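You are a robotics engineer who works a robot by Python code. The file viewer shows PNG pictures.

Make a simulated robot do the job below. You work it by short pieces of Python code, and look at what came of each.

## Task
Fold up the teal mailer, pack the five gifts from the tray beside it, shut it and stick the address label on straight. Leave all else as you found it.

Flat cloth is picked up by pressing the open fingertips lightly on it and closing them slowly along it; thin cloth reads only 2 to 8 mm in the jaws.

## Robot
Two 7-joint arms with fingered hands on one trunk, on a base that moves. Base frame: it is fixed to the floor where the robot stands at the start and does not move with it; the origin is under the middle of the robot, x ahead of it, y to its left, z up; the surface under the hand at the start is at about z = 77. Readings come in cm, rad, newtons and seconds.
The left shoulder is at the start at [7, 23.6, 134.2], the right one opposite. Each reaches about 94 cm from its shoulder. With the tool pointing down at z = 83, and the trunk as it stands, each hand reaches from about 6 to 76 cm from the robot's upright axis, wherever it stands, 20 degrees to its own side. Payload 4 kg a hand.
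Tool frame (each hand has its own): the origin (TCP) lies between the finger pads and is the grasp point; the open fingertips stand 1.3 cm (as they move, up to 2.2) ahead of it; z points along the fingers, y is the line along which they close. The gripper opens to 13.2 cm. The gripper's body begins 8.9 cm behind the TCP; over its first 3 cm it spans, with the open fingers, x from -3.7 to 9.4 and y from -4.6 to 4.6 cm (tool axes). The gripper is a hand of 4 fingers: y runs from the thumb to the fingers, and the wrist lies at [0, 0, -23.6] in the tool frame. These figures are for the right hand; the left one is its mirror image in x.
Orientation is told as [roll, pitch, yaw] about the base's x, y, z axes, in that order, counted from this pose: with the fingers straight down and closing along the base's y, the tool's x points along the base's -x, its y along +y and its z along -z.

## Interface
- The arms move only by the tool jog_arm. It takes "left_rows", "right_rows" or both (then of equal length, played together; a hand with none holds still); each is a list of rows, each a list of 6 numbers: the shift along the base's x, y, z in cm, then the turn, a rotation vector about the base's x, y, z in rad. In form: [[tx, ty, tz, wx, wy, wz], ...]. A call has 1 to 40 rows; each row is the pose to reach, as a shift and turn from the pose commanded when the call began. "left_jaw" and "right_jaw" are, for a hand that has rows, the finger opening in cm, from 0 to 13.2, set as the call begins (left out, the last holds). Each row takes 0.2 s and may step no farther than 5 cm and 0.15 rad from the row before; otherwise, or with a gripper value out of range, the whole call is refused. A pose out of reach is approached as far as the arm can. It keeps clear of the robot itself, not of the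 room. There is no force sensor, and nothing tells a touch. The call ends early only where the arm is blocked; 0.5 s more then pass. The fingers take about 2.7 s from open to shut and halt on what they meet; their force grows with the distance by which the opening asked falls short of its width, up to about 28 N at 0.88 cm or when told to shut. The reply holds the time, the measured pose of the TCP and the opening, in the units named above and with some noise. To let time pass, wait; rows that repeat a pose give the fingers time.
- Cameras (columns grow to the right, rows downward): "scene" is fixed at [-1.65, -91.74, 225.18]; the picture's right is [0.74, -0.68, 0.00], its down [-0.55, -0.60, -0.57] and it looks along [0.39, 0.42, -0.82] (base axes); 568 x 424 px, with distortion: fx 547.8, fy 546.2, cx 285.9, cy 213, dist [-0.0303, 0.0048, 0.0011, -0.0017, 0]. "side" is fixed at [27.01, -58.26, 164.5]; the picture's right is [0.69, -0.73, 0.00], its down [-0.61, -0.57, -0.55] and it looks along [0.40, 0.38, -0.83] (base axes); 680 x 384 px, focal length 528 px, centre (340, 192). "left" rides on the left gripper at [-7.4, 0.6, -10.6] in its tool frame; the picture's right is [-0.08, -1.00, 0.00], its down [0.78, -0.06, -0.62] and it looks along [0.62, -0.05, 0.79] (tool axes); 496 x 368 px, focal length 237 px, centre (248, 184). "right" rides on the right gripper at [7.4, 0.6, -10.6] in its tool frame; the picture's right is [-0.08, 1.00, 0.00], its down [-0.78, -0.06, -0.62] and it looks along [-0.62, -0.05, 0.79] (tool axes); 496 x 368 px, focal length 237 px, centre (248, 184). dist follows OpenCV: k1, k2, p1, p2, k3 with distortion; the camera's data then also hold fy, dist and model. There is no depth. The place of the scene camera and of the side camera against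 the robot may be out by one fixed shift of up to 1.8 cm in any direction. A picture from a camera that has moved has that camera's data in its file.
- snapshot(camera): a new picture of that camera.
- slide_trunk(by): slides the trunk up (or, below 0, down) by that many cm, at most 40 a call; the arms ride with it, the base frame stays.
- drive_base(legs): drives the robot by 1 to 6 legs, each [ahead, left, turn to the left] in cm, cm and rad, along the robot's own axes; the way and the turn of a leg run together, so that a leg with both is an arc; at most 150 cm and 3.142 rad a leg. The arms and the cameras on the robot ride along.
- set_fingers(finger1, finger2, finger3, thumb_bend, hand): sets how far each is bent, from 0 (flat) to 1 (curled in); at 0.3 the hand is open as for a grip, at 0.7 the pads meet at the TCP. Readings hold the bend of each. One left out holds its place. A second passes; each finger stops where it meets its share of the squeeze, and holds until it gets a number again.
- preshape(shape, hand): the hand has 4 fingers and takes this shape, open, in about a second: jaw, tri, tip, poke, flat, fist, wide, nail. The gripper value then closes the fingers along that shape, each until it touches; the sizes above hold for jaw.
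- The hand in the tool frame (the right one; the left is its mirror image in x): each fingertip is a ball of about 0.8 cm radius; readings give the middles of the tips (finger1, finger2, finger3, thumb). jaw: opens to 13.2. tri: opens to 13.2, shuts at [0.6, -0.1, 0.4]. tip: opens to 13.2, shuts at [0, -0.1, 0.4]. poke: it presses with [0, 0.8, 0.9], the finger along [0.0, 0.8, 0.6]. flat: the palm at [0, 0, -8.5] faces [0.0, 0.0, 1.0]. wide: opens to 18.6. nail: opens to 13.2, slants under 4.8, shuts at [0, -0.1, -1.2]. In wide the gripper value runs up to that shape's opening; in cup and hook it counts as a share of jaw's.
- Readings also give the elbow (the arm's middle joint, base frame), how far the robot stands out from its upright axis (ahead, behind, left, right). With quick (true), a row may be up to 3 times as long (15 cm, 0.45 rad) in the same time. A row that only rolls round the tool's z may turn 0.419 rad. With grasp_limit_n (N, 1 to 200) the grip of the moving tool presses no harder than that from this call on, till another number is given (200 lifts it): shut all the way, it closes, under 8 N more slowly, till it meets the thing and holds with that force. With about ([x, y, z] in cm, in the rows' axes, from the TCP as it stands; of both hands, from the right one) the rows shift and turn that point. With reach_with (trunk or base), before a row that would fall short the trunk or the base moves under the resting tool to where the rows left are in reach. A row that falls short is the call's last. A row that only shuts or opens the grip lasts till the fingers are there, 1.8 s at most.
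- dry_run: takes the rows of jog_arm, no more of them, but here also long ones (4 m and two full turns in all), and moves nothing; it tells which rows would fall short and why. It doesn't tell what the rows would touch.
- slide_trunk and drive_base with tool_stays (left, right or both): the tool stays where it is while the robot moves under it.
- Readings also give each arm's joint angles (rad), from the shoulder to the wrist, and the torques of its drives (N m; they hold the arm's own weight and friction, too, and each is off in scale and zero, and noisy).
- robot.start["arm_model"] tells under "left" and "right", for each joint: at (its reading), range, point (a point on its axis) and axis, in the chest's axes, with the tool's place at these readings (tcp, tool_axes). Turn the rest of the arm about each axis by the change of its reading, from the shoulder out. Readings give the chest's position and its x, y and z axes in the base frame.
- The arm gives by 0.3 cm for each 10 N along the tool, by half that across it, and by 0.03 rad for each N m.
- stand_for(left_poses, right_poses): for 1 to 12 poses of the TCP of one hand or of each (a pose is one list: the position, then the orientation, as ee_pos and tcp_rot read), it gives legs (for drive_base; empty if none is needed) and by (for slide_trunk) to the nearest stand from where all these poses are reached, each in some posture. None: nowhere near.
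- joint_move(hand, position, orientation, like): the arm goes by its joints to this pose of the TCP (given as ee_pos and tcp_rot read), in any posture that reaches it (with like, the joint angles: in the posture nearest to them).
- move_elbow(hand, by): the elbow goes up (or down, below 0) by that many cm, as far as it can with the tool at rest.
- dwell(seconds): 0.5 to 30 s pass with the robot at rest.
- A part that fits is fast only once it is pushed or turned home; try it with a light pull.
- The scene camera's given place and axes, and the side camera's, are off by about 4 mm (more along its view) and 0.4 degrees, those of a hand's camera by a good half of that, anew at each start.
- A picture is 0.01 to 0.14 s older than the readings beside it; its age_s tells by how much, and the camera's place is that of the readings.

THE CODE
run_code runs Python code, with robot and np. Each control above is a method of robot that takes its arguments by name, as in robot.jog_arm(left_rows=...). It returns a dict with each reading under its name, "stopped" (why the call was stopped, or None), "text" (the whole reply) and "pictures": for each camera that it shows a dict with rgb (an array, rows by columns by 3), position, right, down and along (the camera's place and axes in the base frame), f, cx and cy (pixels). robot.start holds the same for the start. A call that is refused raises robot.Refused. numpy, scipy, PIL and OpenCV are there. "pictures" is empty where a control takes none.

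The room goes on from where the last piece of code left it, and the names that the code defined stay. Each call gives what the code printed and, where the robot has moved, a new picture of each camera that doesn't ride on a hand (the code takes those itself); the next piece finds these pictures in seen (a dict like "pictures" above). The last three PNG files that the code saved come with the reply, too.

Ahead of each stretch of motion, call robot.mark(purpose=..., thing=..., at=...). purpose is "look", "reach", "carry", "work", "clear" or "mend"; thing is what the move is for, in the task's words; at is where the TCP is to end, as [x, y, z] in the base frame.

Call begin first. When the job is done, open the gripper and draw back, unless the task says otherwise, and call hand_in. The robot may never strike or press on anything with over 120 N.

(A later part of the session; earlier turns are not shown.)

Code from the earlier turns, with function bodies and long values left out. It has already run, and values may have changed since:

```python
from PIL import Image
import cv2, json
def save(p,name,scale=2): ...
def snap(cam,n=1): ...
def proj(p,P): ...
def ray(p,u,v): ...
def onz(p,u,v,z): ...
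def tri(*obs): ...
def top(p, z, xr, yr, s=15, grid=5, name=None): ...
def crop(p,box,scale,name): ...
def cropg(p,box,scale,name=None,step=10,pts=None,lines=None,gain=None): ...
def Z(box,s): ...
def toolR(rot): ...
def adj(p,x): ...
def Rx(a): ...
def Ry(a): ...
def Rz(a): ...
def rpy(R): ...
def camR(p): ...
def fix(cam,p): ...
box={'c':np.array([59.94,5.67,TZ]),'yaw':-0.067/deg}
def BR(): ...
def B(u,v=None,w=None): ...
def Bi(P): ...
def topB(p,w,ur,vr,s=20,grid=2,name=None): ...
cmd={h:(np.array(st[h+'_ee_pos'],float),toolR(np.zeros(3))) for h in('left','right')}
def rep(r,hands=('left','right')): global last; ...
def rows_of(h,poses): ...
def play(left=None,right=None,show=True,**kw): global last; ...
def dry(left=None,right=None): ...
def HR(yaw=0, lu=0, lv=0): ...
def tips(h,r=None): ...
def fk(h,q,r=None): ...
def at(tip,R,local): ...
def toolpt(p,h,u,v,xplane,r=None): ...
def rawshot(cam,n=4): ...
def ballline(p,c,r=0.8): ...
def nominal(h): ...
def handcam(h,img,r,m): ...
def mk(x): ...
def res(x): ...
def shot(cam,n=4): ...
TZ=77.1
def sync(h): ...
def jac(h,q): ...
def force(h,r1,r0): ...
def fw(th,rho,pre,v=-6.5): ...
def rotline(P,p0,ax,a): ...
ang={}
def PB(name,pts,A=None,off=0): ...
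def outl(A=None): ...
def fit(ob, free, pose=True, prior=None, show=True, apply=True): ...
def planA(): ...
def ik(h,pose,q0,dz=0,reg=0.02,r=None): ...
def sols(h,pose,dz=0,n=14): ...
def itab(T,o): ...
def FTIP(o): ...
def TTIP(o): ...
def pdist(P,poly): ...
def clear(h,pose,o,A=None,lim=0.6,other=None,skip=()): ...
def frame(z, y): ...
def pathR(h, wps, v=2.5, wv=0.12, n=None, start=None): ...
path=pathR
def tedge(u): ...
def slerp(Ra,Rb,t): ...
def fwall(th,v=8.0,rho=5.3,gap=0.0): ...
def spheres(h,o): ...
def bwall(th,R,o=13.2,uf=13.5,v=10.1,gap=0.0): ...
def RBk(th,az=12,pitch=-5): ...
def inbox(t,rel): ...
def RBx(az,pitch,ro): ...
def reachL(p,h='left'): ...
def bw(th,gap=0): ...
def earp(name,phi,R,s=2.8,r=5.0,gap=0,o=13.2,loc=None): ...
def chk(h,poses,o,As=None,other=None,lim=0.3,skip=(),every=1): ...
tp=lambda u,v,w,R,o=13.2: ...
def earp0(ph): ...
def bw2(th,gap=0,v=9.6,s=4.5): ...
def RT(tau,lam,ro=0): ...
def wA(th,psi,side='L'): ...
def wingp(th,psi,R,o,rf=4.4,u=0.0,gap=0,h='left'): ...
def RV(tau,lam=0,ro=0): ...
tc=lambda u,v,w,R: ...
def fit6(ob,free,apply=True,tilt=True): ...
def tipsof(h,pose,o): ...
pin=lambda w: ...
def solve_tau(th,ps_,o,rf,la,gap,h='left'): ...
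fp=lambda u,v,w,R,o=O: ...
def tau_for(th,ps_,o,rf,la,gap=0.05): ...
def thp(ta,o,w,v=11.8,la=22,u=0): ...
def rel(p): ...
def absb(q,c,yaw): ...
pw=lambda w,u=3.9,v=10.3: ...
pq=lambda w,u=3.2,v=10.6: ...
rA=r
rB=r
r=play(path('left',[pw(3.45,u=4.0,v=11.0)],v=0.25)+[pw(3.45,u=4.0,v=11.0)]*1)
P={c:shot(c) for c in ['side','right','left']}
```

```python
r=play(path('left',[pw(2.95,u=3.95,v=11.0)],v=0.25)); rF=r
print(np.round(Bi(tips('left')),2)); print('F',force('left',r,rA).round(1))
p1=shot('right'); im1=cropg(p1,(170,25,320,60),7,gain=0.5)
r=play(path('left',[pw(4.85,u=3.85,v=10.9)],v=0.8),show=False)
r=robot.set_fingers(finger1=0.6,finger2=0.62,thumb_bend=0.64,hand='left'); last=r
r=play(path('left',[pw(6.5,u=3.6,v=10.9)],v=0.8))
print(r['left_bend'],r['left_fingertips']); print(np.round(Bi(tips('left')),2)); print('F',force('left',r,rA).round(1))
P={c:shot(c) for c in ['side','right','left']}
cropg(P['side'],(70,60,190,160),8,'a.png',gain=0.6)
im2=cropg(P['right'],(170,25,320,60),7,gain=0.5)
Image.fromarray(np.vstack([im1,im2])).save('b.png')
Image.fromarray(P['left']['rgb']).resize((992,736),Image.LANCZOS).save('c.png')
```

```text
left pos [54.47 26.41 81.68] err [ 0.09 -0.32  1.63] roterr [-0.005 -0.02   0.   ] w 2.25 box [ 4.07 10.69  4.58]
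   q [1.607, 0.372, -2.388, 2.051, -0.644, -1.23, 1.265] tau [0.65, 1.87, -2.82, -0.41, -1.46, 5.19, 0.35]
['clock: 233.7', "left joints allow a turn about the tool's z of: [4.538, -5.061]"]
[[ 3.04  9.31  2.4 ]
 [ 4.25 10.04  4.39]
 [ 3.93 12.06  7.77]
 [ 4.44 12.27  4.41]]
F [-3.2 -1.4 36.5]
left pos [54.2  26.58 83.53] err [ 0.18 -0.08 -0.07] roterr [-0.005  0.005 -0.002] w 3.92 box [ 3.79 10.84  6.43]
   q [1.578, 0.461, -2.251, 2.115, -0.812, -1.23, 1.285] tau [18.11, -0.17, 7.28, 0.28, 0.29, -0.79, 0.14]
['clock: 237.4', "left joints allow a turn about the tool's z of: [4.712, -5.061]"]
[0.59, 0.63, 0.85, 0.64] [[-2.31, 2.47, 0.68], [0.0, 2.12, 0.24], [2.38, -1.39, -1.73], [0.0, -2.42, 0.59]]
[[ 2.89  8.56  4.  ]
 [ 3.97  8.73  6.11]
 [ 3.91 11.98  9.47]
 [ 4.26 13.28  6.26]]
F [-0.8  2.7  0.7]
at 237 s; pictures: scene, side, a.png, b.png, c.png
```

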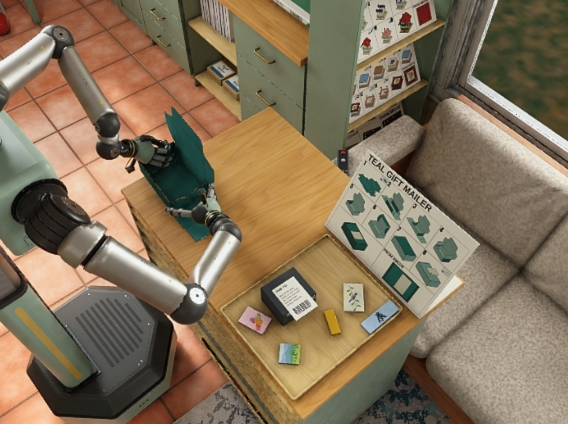

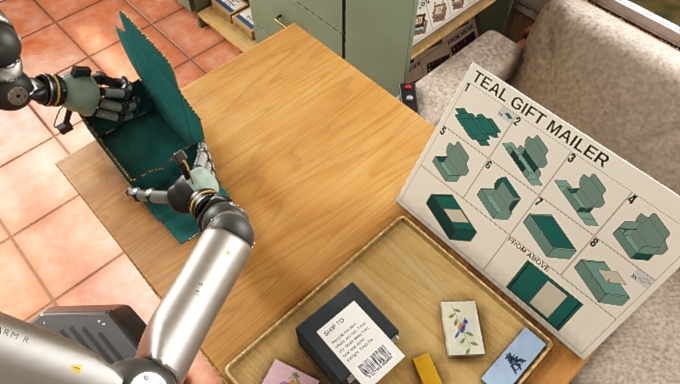

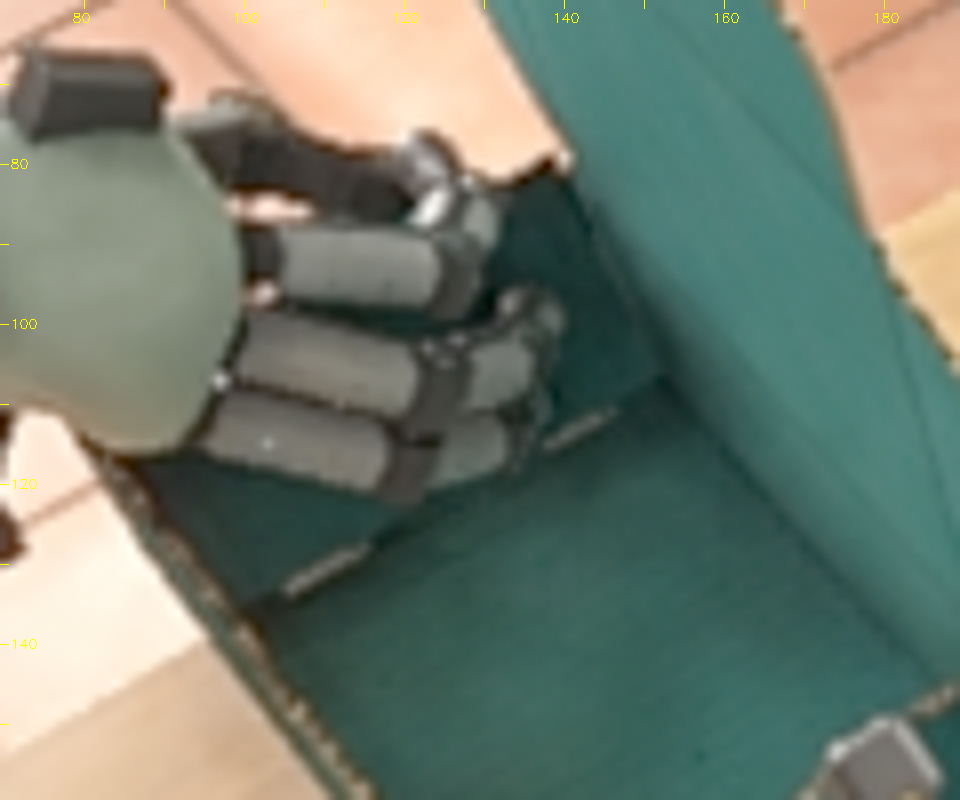

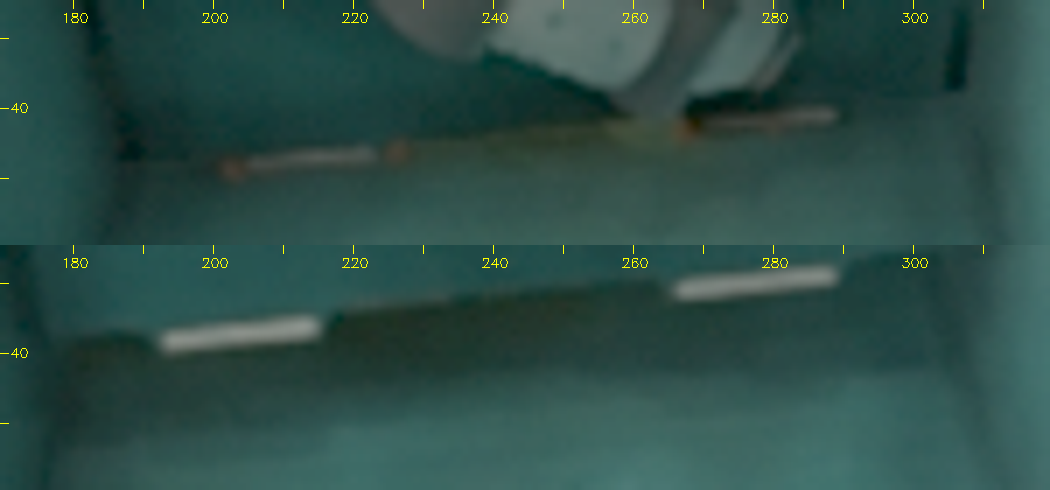

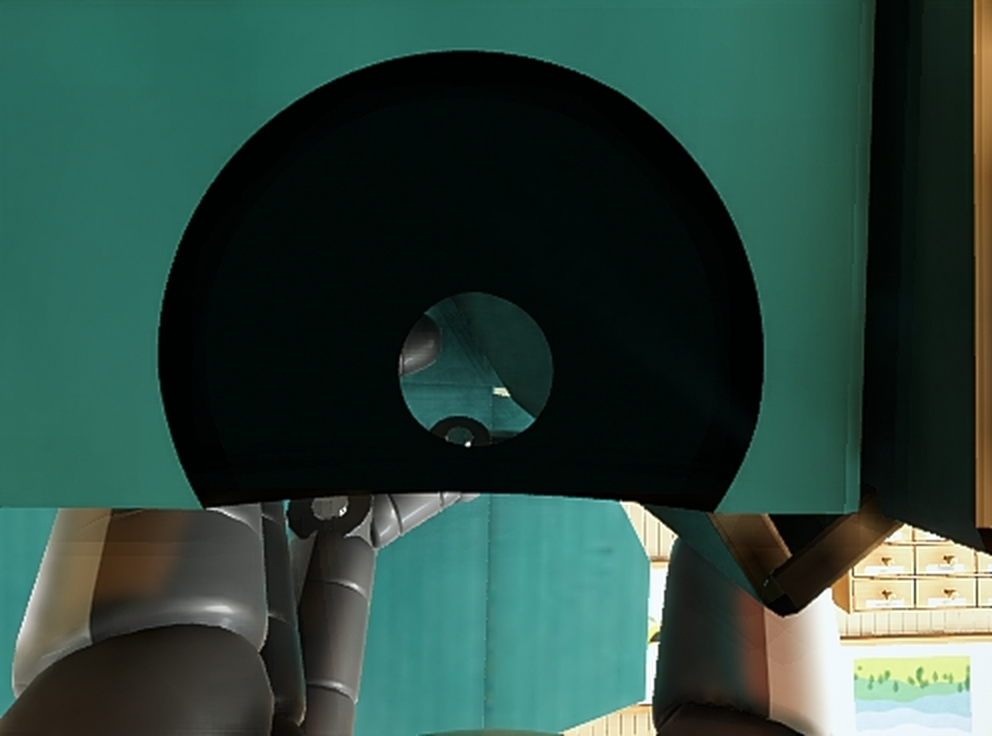

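```python
P={c:shot(c,6) for c in ['scene','side','right','left']}
A=dict(ang,sL=55,iL=95,F=90,Bk=90,oL=90)
cropg(P['side'],(60,0,260,260),4,'a.png',gain=0.6,lines=outl(A))
cropg(P['scene'],(110,100,250,250),7,'b.png',gain=0.6,lines=outl(A))
cropg(P['right'],(40,0,440,260),3,'c.png',gain=0.6,lines=outl(A))
print(np.round(Bi(tips('right')),2), last['right_width'], [tedge(u) for u in(-7,0,7)])
```

```text
[[ 8.06 -8.27  5.65]
 [ 7.75 -8.86  3.51]
 [ 7.64 -9.6   1.27]
 [-8.05 -9.03  3.58]] 14.03 [np.float64(11.143007007309674), np.float64(11.404760971677389), np.float64(11.666514936045106)]
at 237 s; pictures: a.png, b.png, c.png
```

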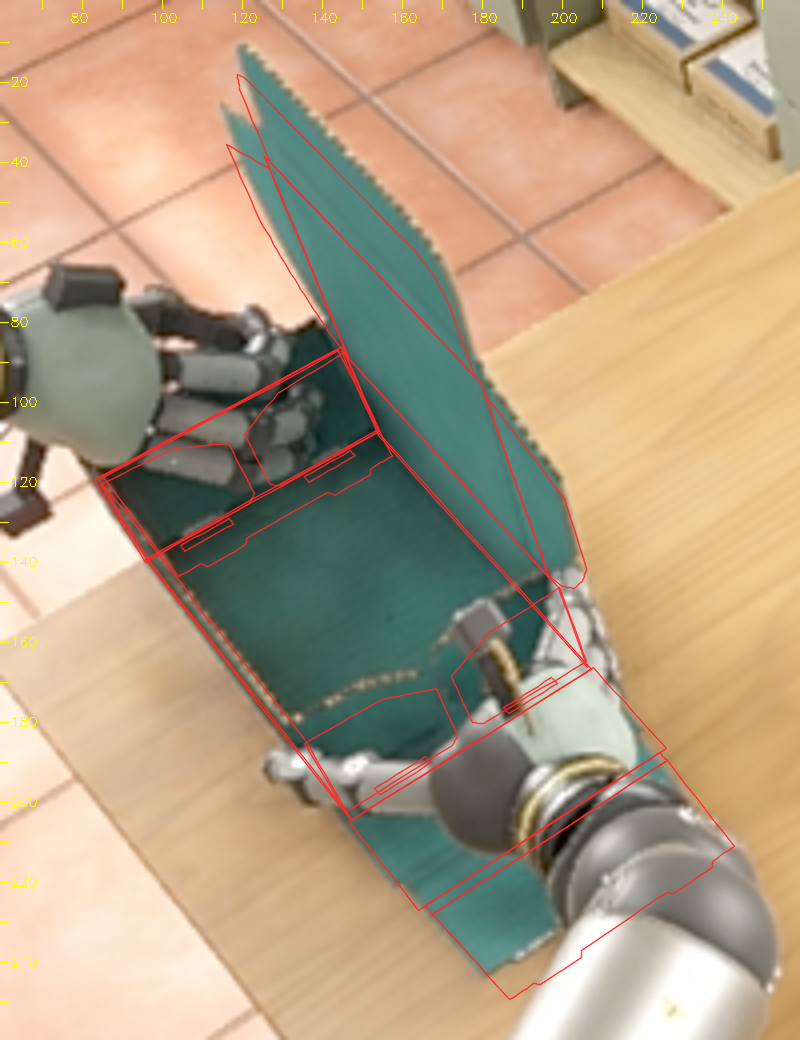

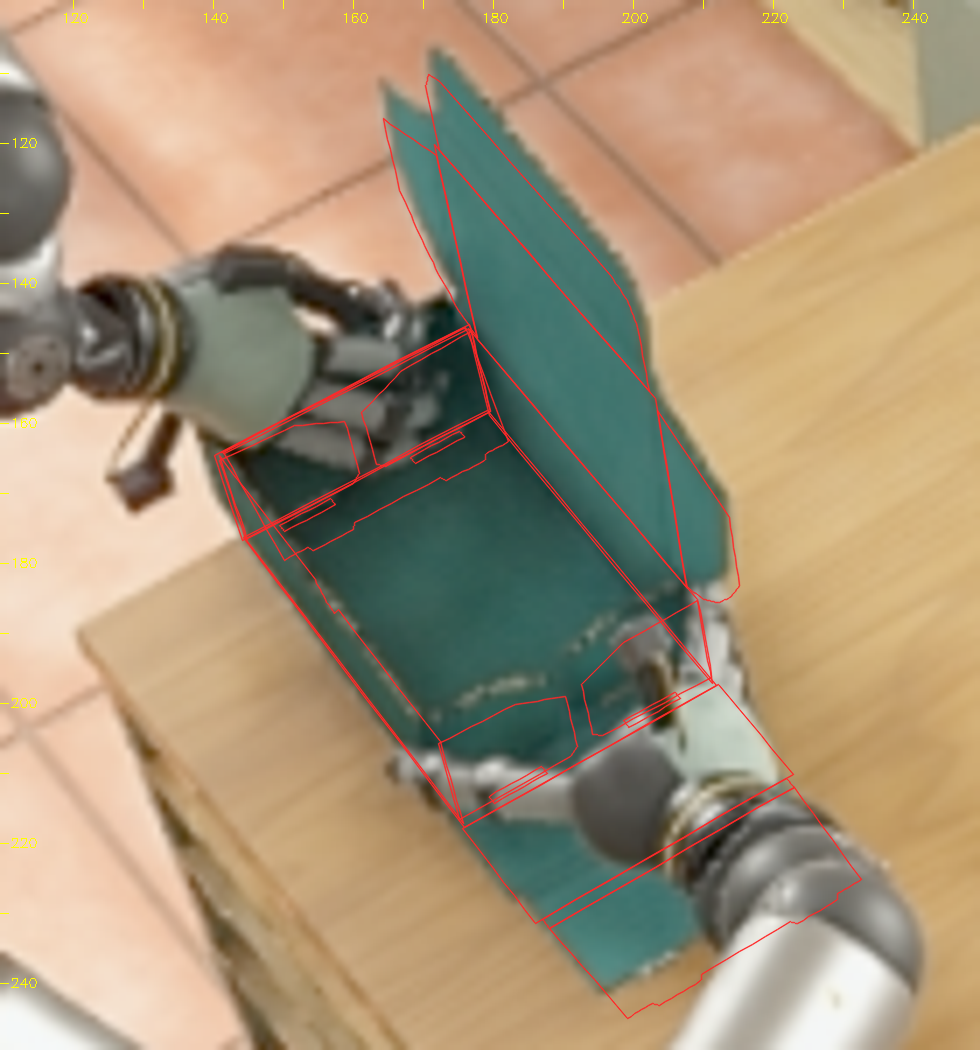

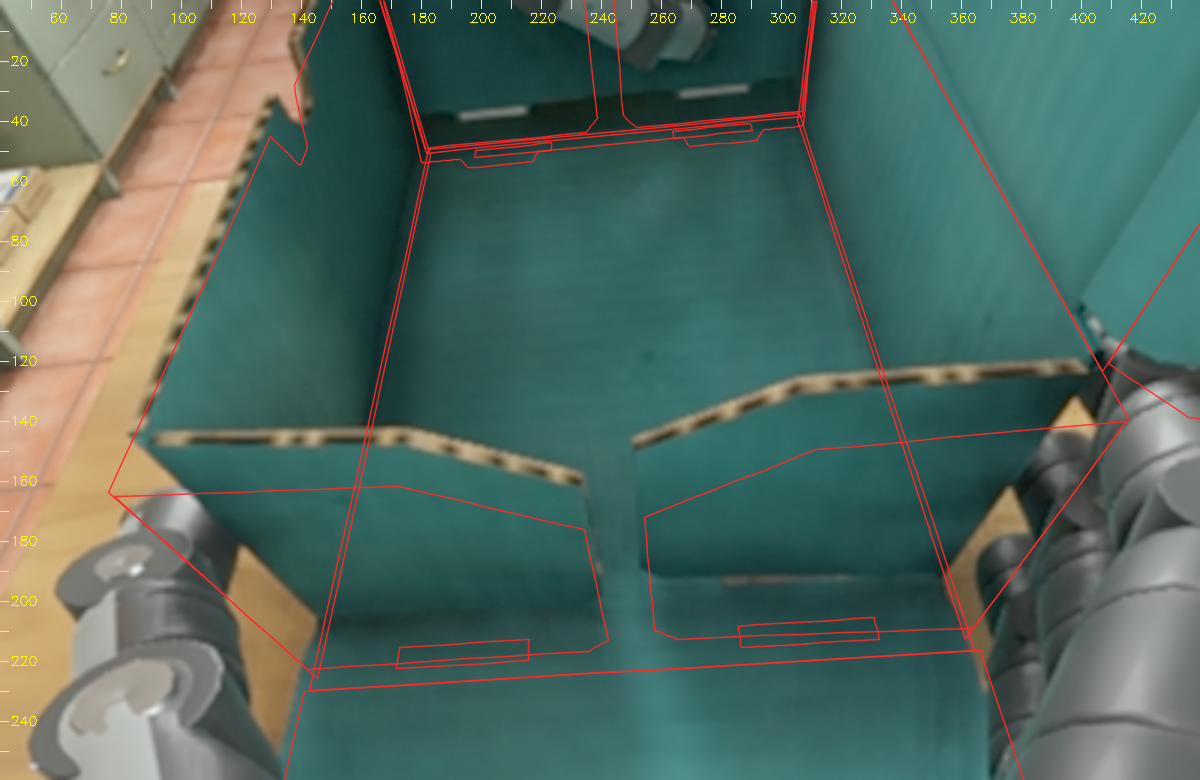

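```python
zr=Z((40,0),3); zs=Z((60,0),4); zc=Z((110,100),7)
ob=[(P['right'],zr(135,436),'F',[(-13.5,-10.5)]),(P['right'],zr(274,100),'F',[(-13.5,-1.1)]),(P['right'],zr(318,622),'floor',[(-6.95,-10.8)]),(P['right'],zr(945,575),'floor',[(6.95,-10.8)]),
(P['right'],zr(1095,365),'Bk',[(13.4,-10.5)]),(P['right'],zr(290,740),'oR',[(-7.03,-10.8),(-7.03,-17.35)]),
(P['side'],zs(487,975),'iR',[(-6.3,-24.25)]),(P['scene'],zc(605,993),'iR',[(-6.3,-24.25)]),
(P['side'],zs(241,46),'tuck',[(32.65,7.3)]),(P['scene'],zc(434,47),'tuck',[(32.65,7.3)]),(P['side'],zs(223,106),'dL',[(24.1,15.2)]),(P['scene'],zc(383,83),'dL',[(24.1,15.2)]),
(P['right'],zr(494,113),'iL',[(-3.7,24.4)]),(P['right'],zr(714,92),'iL',[(3.7,24.4)]),(P['side'],Z((70,60),8)(328,572),'iL',[(-3.7,24.4)]),(P['side'],Z((70,60),8)(582,429),'iL',[(3.7,24.4)]),
(P['side'],Z((70,60),8)(552,160),'sL',[(6.65,17.7)])]
ang.update(sL=55,iL=95,oL=90)
c,Rb=fit6(ob,['F','Bk','lid','oR','iL','oL'],apply=False)
print(Bi(c))
```

```text
c [49.35 17.9  77.45] yaw -6.4 roll,pitch [ 3.1 -1.1] {'F': 89.9, 'Bk': 85.9, 'lid': 1.7, 'oR': 5.0, 'iL': 95.6, 'oL': 89.7} res [ 0.6 -0.3 -1.1 -0.9  1.6  1.  -0.9  2.8  0.1 -2.8  0.   0.  -1.   0.5 -0.6  0.1  1.8  2.5  1.5  1.9 -1.   1.6 -0.5  0.6  0.6  0.3  0.6 -1.2 -0.1
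  0.3 -0.4  0.4 -0.   1.2]
[-0.124  1.699  0.351]
at 237 s; pictures: none, as the robot has not moved
```

```python
box['c']=B([0,-1.2,0]); box['c'][2]=TZ
Rq=RT(92,45); pq=lambda w,u=3.9,v=10.45:(B([u,v,w]),Rq)
psL=path('left',[pq(5.1)],v=0.5,wv=0.04)
pR=(cmd['right'][0]+BR()@np.array([0,-0.7,0]),cmd['right'][1])
psR=path('right',[pR],n=len(psL))
r=dry(psL+[pq(2.4)],psR)
print(len(psL), Bi(pq(4.5)[0]+Rq@np.array([-7.4,0.6,-10.6])))
if 'every row' in r['text']:
    robot.mark(purpose='mend',thing='teal mailer, back onto the table',at=list(map(float,psL[-1][0])))
    r=play([cmd['left']]*2+psL,[cmd['right']]*2+psR,right_jaw=15.0,grasp_limit_n=26)
    r=robot.set_fingers(finger3=0.89,thumb_bend=0.69,hand='left'); last=r
    r=play(None,[cmd['right']],right_jaw=13.9)
    print(r['left_bend'],r['left_fingertips']); print(np.round(Bi(tips('left')),2)); print(np.round(Bi(tips('right')),2)); rA2=r
    P={c:shot(c) for c in ['side','right','left']}
    A=dict(ang,sL=55,iL=105,F=90,Bk=90,oL=90)
    cropg(P['side'],(60,0,260,260),4,'a.png',gain=0.6,lines=outl(A))
    cropg(P['right'],(40,0,440,260),3,'b.png',gain=0.6,lines=outl(A))
    Image.fromarray(P['left']['rgb']).resize((992,736),Image.LANCZOS).save('c.png')
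```

```text
every row is in reach
left fingertips at the last pose, as now bent (base frame): [[52.6, 22.7, 77.5], [54.1, 22.9, 79.3], [54.7, 26.3, 82.4], [54.8, 27.2, 79.2]]
right fingertips at the last pose, as now bent (base frame): [[56.3, 6.4, 82.8], [56.0, 5.8, 80.6], [56.0, 5.1, 78.3], [40.3, 7.3, 80.6]]
6 [-8.828  9.771  6.74 ]
left pos [54.13 25.16 82.2 ] err [-0.02  0.17  0.  ] roterr [-0.001  0.003 -0.003] w 4.33 box [ 3.87 10.62  5.1 ]
   q [1.581, 0.449, -2.196, 2.066, -0.846, -1.051, 1.307] tau [17.96, -0.65, 7.69, 1.24, 1.2, 0.06, 0.12]
right pos [48.22  6.24 80.77] err [-0.12 -0.11  0.07] roterr [-0.     0.008  0.006] w 15.09 box [-0.03 -8.82  3.67]
   q [0.508, 0.899, -0.984, 1.613, -0.654, 0.522, 2.075] tau [14.46, 5.85, 9.65, 3.97, 1.45, 0.45, -0.08]
['clock: 240.4', "left joints allow a turn about the tool's z of: [4.712, -5.236]", "right joints allow a turn about the tool's z of: [1.222, -5.76]"]
right pos [48.19  5.89 80.66] err [-0.15 -0.46 -0.04] roterr [0.001 0.01  0.009] w 13.76 box [-0.03 -9.17  3.56]
   q [0.513, 0.899, -0.986, 1.604, -0.663, 0.532, 2.07] tau [14.67, 3.08, 9.92, 4.58, 1.92, 0.36, -0.02]
['clock: 242.6', "right joints allow a turn about the tool's z of: [1.222, -5.76]"]
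[0.62, 0.63, 0.89, 0.69] [[-2.29, 2.12, 0.52], [0.0, 2.12, 0.24], [2.24, -1.75, -2.43], [0.02, -1.3, 0.5]]
[[ 2.86  8.59  3.03]
 [ 4.28  8.53  4.84]
 [ 3.97 12.27  8.45]
 [ 4.47 11.95  4.8 ]]
[[ 7.69 -8.12  5.59]
 [ 7.44 -8.85  3.32]
 [ 7.45 -9.54  1.19]
 [-8.06 -9.07  3.55]]
at 243 s; pictures: scene, side, a.png, b.png, c.png
```

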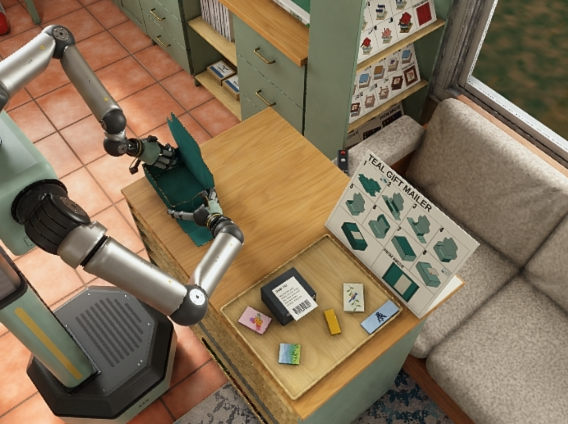

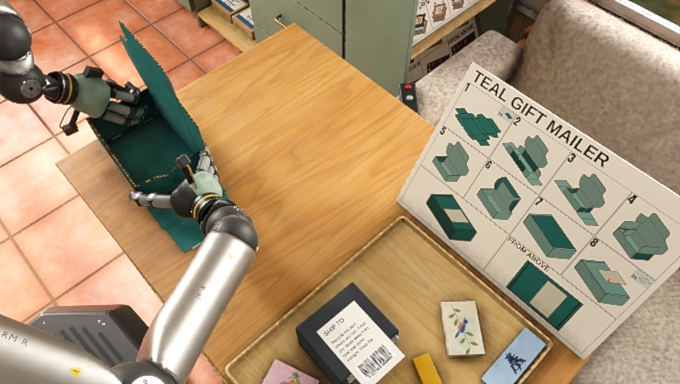

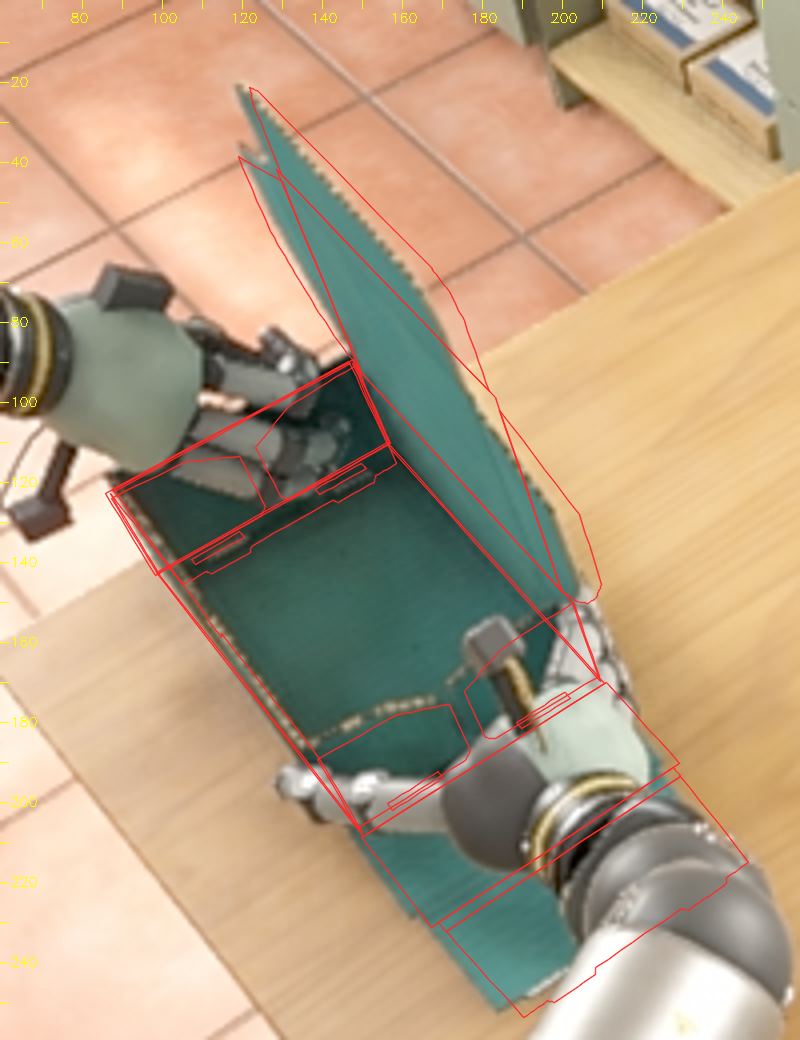

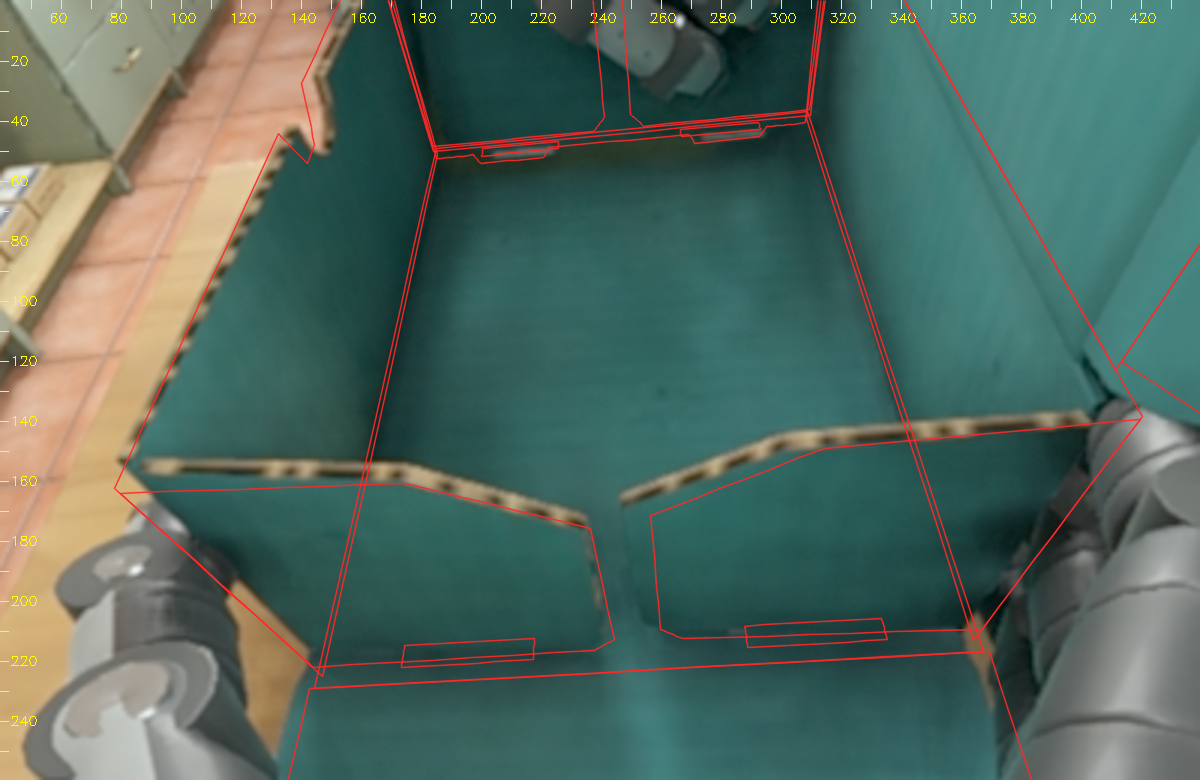

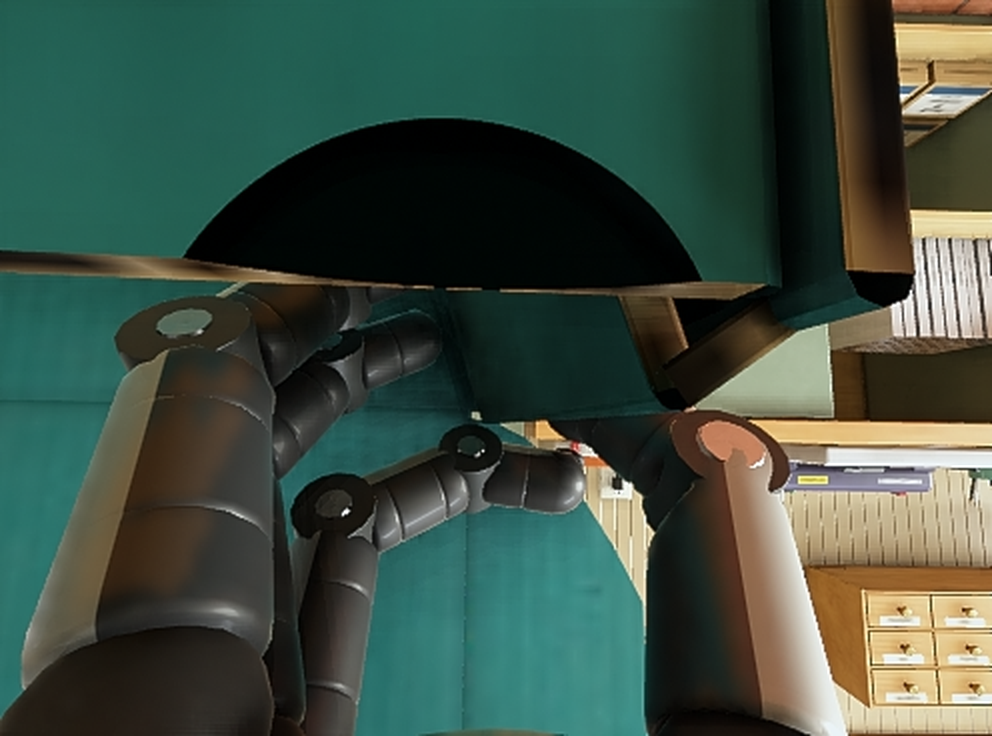

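```python
robot.mark(purpose='work',thing='left inner wall of the teal mailer',at=list(map(float,B([3.9,10.5,4.3]))))
r=robot.set_fingers(finger1=0.76,finger2=0.76,hand='left'); last=r
r=play(path('left',[pq(4.75,v=10.5)],n=4),show=True)
print(r['left_bend'],r['left_fingertips']); print(np.round(Bi(tips('left')),2)); print('F',force('left',r,rA).round(1),force('left',r,rA2).round(1))
def look3():
    global P
    P={c:shot(c) for c in ['side','right','left']}
    cropg(P['side'],(70,70,190,160),8,'a.png',gain=0.6)
    cropg(P['right'],(170,15,320,70),7,'b.png',gain=0.5)
    Image.fromarray(P['left']['rgb']).resize((992,736),Image.LANCZOS).save('c.png')
look3()
```

```text
left pos [54.26 25.22 82.19] err [0.11 0.18 0.34] roterr [-0.002  0.    -0.004] w 2.06 box [ 3.99 10.69  5.09]
   q [1.58, 0.45, -2.203, 2.063, -0.833, -1.056, 1.299] tau [15.37, -1.39, 7.14, 2.37, 1.02, 0.71, 0.16]
['clock: 245.2', "left joints allow a turn about the tool's z of: [4.538, -5.236]"]
[0.68, 0.71, 0.89, 0.69] [[-2.28, 1.22, 0.41], [0.01, 0.74, 0.14], [2.24, -1.75, -2.43], [0.01, -1.5, 0.44]]
[[ 2.66  9.54  3.15]
 [ 4.09  9.95  4.97]
 [ 3.86 12.33  8.45]
 [ 4.31 12.2   4.83]]
F [1.4 6.6 5.5] [ 0.8 -4.2  2.9]
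at 245 s; pictures: scene, side, a.png, b.png, c.png
```

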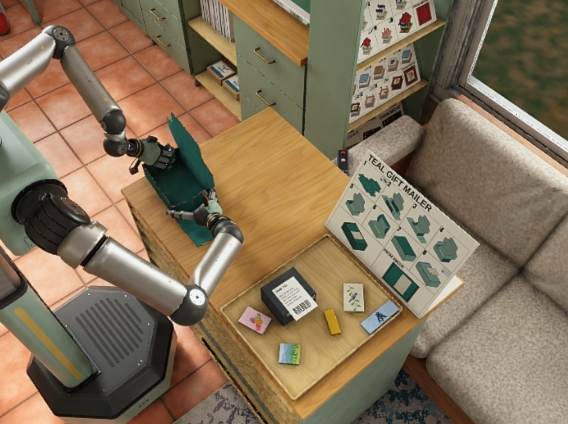

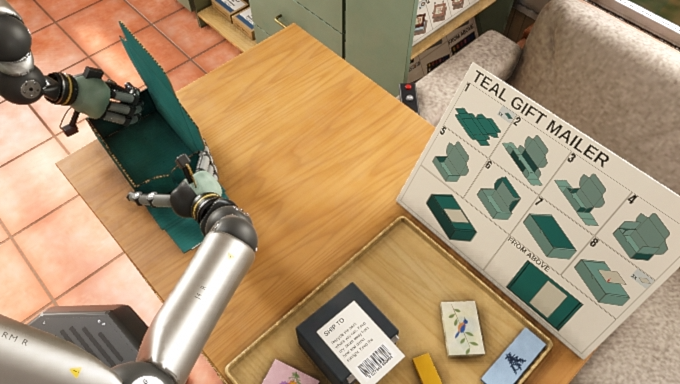

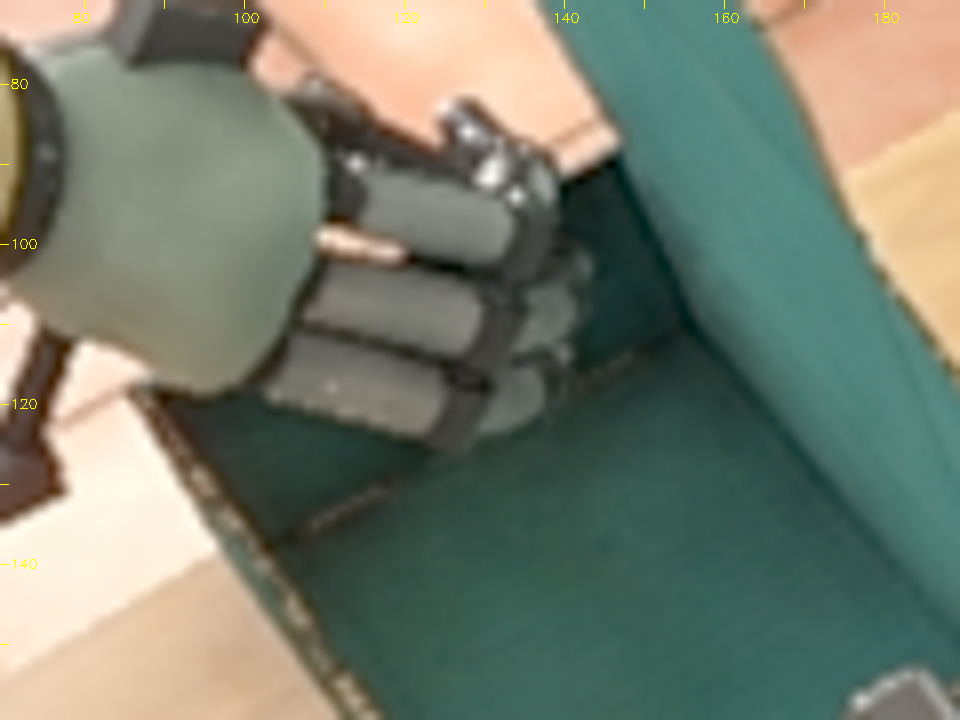

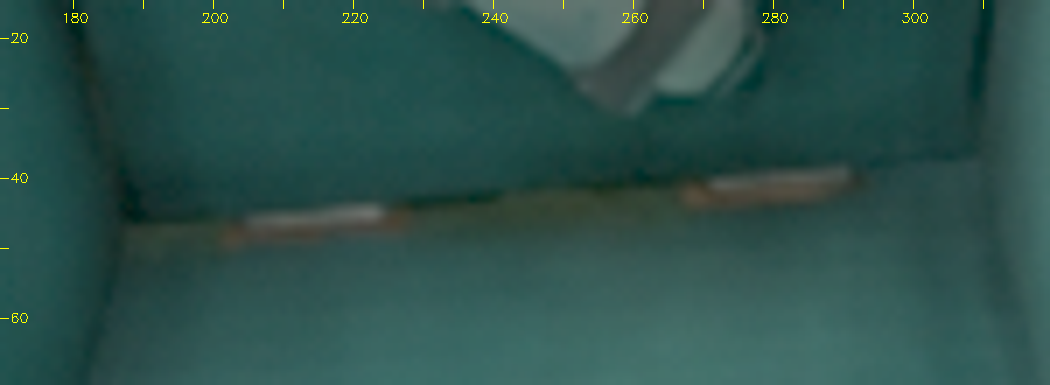

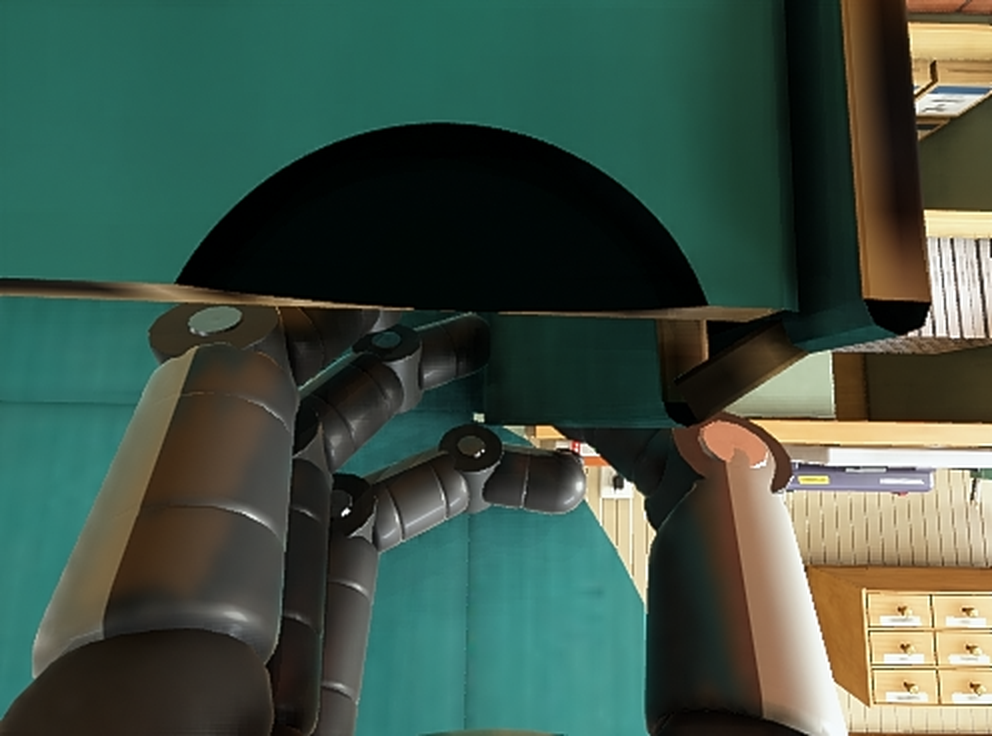

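```python
def sect(p,u0,vr,wr,s=250,name=None,flip=False):
    vs=np.arange(vr[1],vr[0],-1/s); ws=np.arange(wr[1],wr[0],-1/s)
    W,V=np.meshgrid(ws,vs,indexing='ij'); Q=B(np.stack([np.full_like(W,u0),V,W],-1))
    uv=proj(p,Q).astype(np.float32); im=cv2.remap(p['rgb'],uv[...,0],uv[...,1],cv2.INTER_CUBIC)
    im=(255*(im/255.)**0.6).astype(np.uint8); ov=im.copy()
    for w in np.arange(np.ceil(wr[0]*4)/4,wr[1],0.25):
        r=int((wr[1]-w)*s); cv2.line(ov,(0,r),(im.shape[1],r),(255,255,255),1); cv2.putText(im,'%.2f'%w,(2,r),0,0.4,(255,255,0),1); cv2.putText(ov,'%.2f'%w,(2,r),0,0.4,(255,255,0),1)
    for v in np.arange(np.ceil(vr[0]*4)/4,vr[1],0.25):
        c=int((vr[1]-v)*s); cv2.line(ov,(c,0),(c,im.shape[0]),(255,255,255),1); cv2.putText(im,'%.2f'%v,(c,12),0,0.4,(255,255,0),1); cv2.putText(ov,'%.2f'%v,(c,12),0,0.4,(255,255,0),1)
    im=cv2.addWeighted(ov,0.25,im,0.75,0)
    if name: Image.fromarray(im).save(name)
    return im
print(Bi(P['left']['position']))
sect(P['left'],-6.85,(9.3,12.2),(5.4,8.0),330,'a.png');
```

```text
[-8.257 10.141  7.052]
at 245 s; pictures: a.png
```

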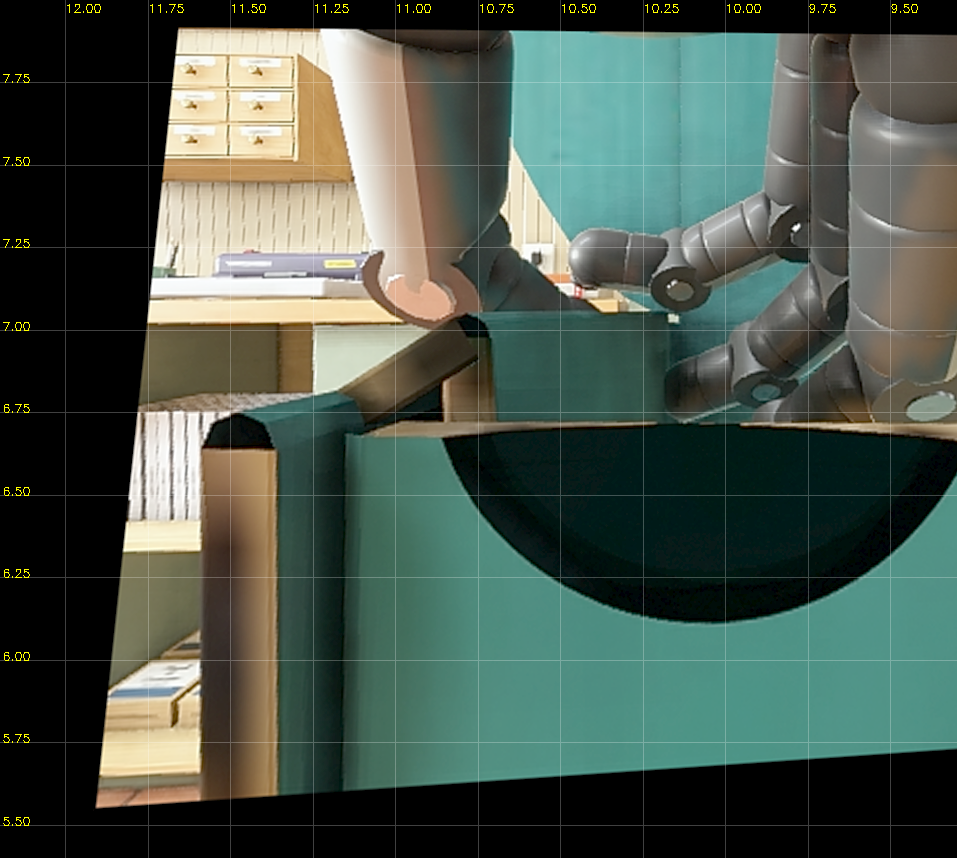

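```python
r=robot.set_fingers(finger1=0.8,hand='left'); rep(r,['left'])
print(r['left_bend'],r['left_fingertips']); print(np.round(Bi(tips('left')),2)); print('F',force('left',r,rA).round(1))
look3(); sect(P['left'],-6.85,(9.8,12.0),(6.0,7.6),450,'c.png');
```

```text
left pos [54.27 25.06 82.29] err [0.12 0.02 0.44] roterr [-0.003 -0.002  0.004] w 1.64 box [ 4.02 10.53  5.19]
   q [1.578, 0.45, -2.201, 2.063, -0.833, -1.058, 1.302] tau [15.19, -0.78, 6.82, 1.61, 0.11, 0.42, 0.05]
['clock: 246.1']
[0.72, 0.72, 0.89, 0.68] [[-2.27, 0.58, 0.1], [0.05, 0.55, 0.16], [2.24, -1.75, -2.43], [0.01, -1.5, 0.44]]
[[ 2.49 10.    3.49]
 [ 4.17  9.98  5.1 ]
 [ 3.87 12.17  8.55]
 [ 4.33 12.04  4.93]]
F [2.1 3.3 4.3]
at 246 s; pictures: scene, side, a.png, b.png, c.png
```

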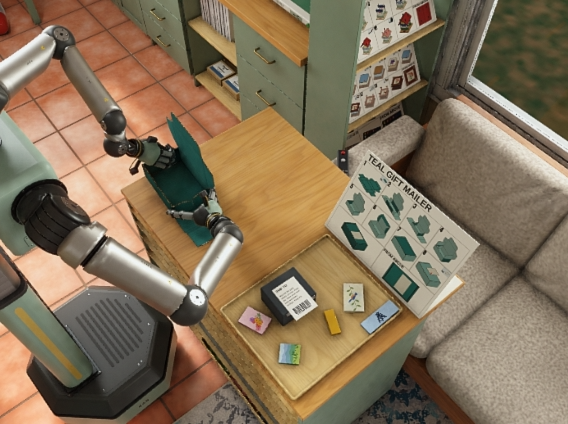

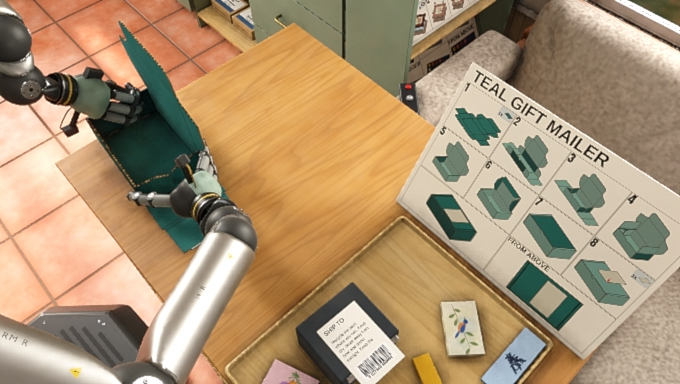

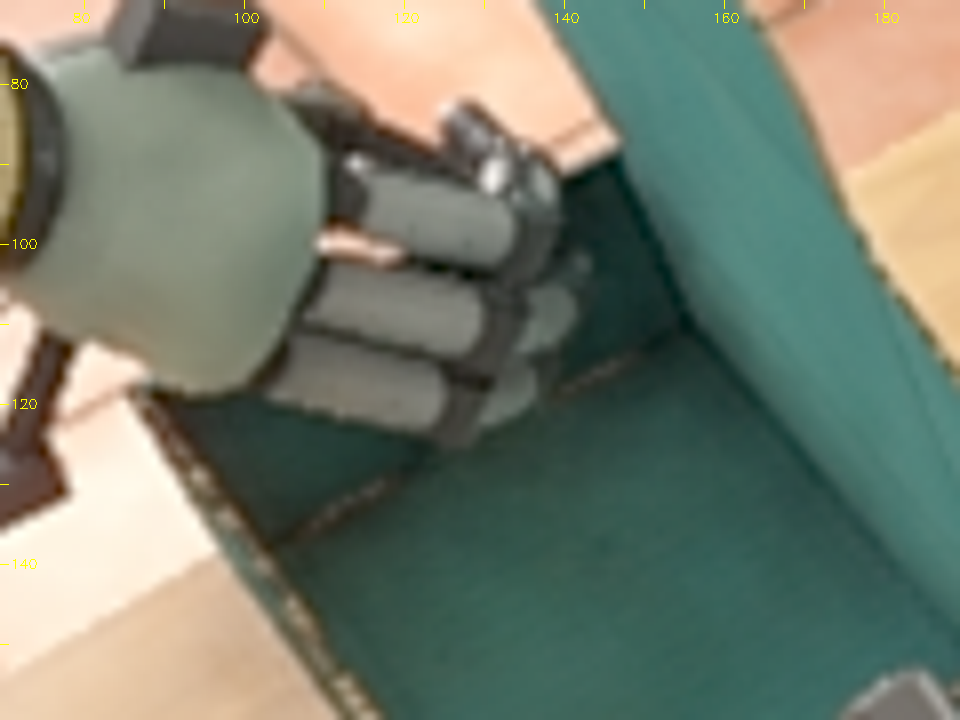

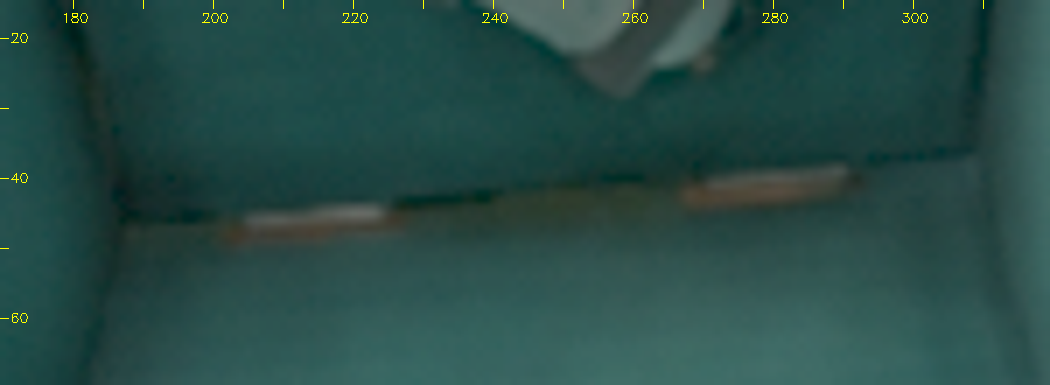

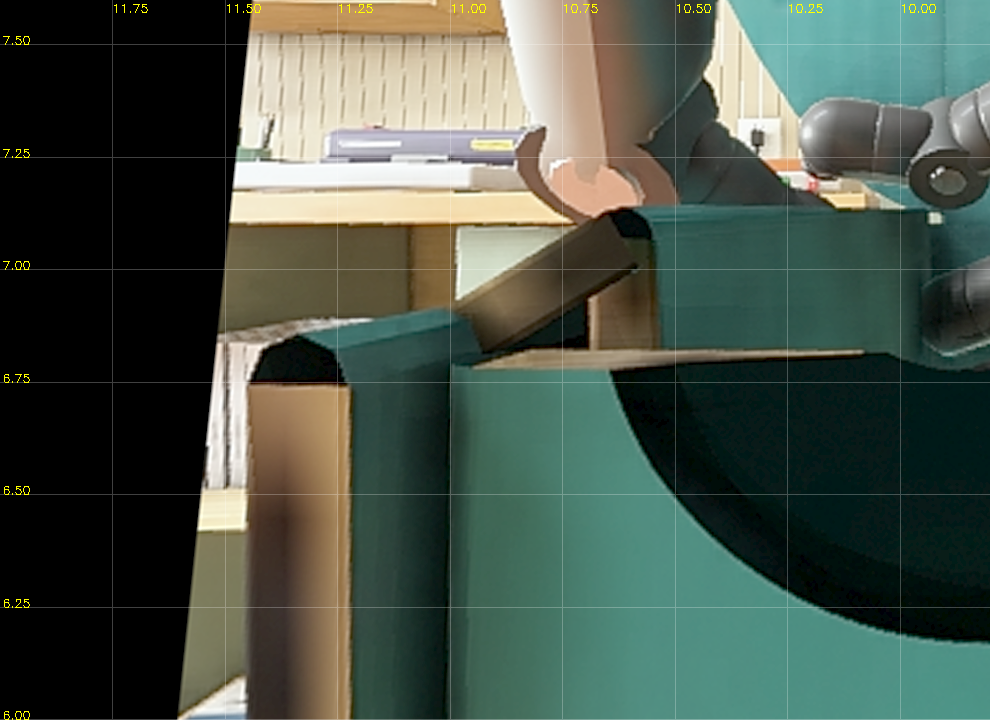

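```python
r=play(path('left',[pq(3.2,u=4.1,v=10.55)],v=0.35))
print(r['left_bend'],r['left_fingertips']); print(np.round(Bi(tips('left')),2)); print('F',force('left',r,rA).round(1))
look3(); sect(P['left'],-6.85,(9.8,12.0),(6.0,7.6),450,'c.png');
```

```text
left pos [54.37 24.9  81.51] err [ 0.02 -0.17  1.21] roterr [-0.004 -0.009  0.001] w 1.7 box [ 4.13 10.38  4.41]
   q [1.522, 0.473, -2.162, 2.035, -0.796, -1.08, 1.216] tau [5.27, 0.54, 0.95, -0.82, -1.13, 3.02, 0.2]
['clock: 247.8', "left joints allow a turn about the tool's z of: [4.538, -5.061]"]
[0.74, 0.73, 0.9, 0.67] [[-2.3, 0.18, -0.14], [0.02, 0.29, -0.02], [2.31, -1.91, -2.52], [-0.06, -1.84, 0.46]]
[[ 2.42 10.25  2.86]
 [ 4.13 10.09  4.43]
 [ 3.95 12.18  7.88]
 [ 4.42 12.23  4.1 ]]
F [-2.5  2.2 26.4]
at 248 s; pictures: scene, side, a.png, b.png, c.png
```

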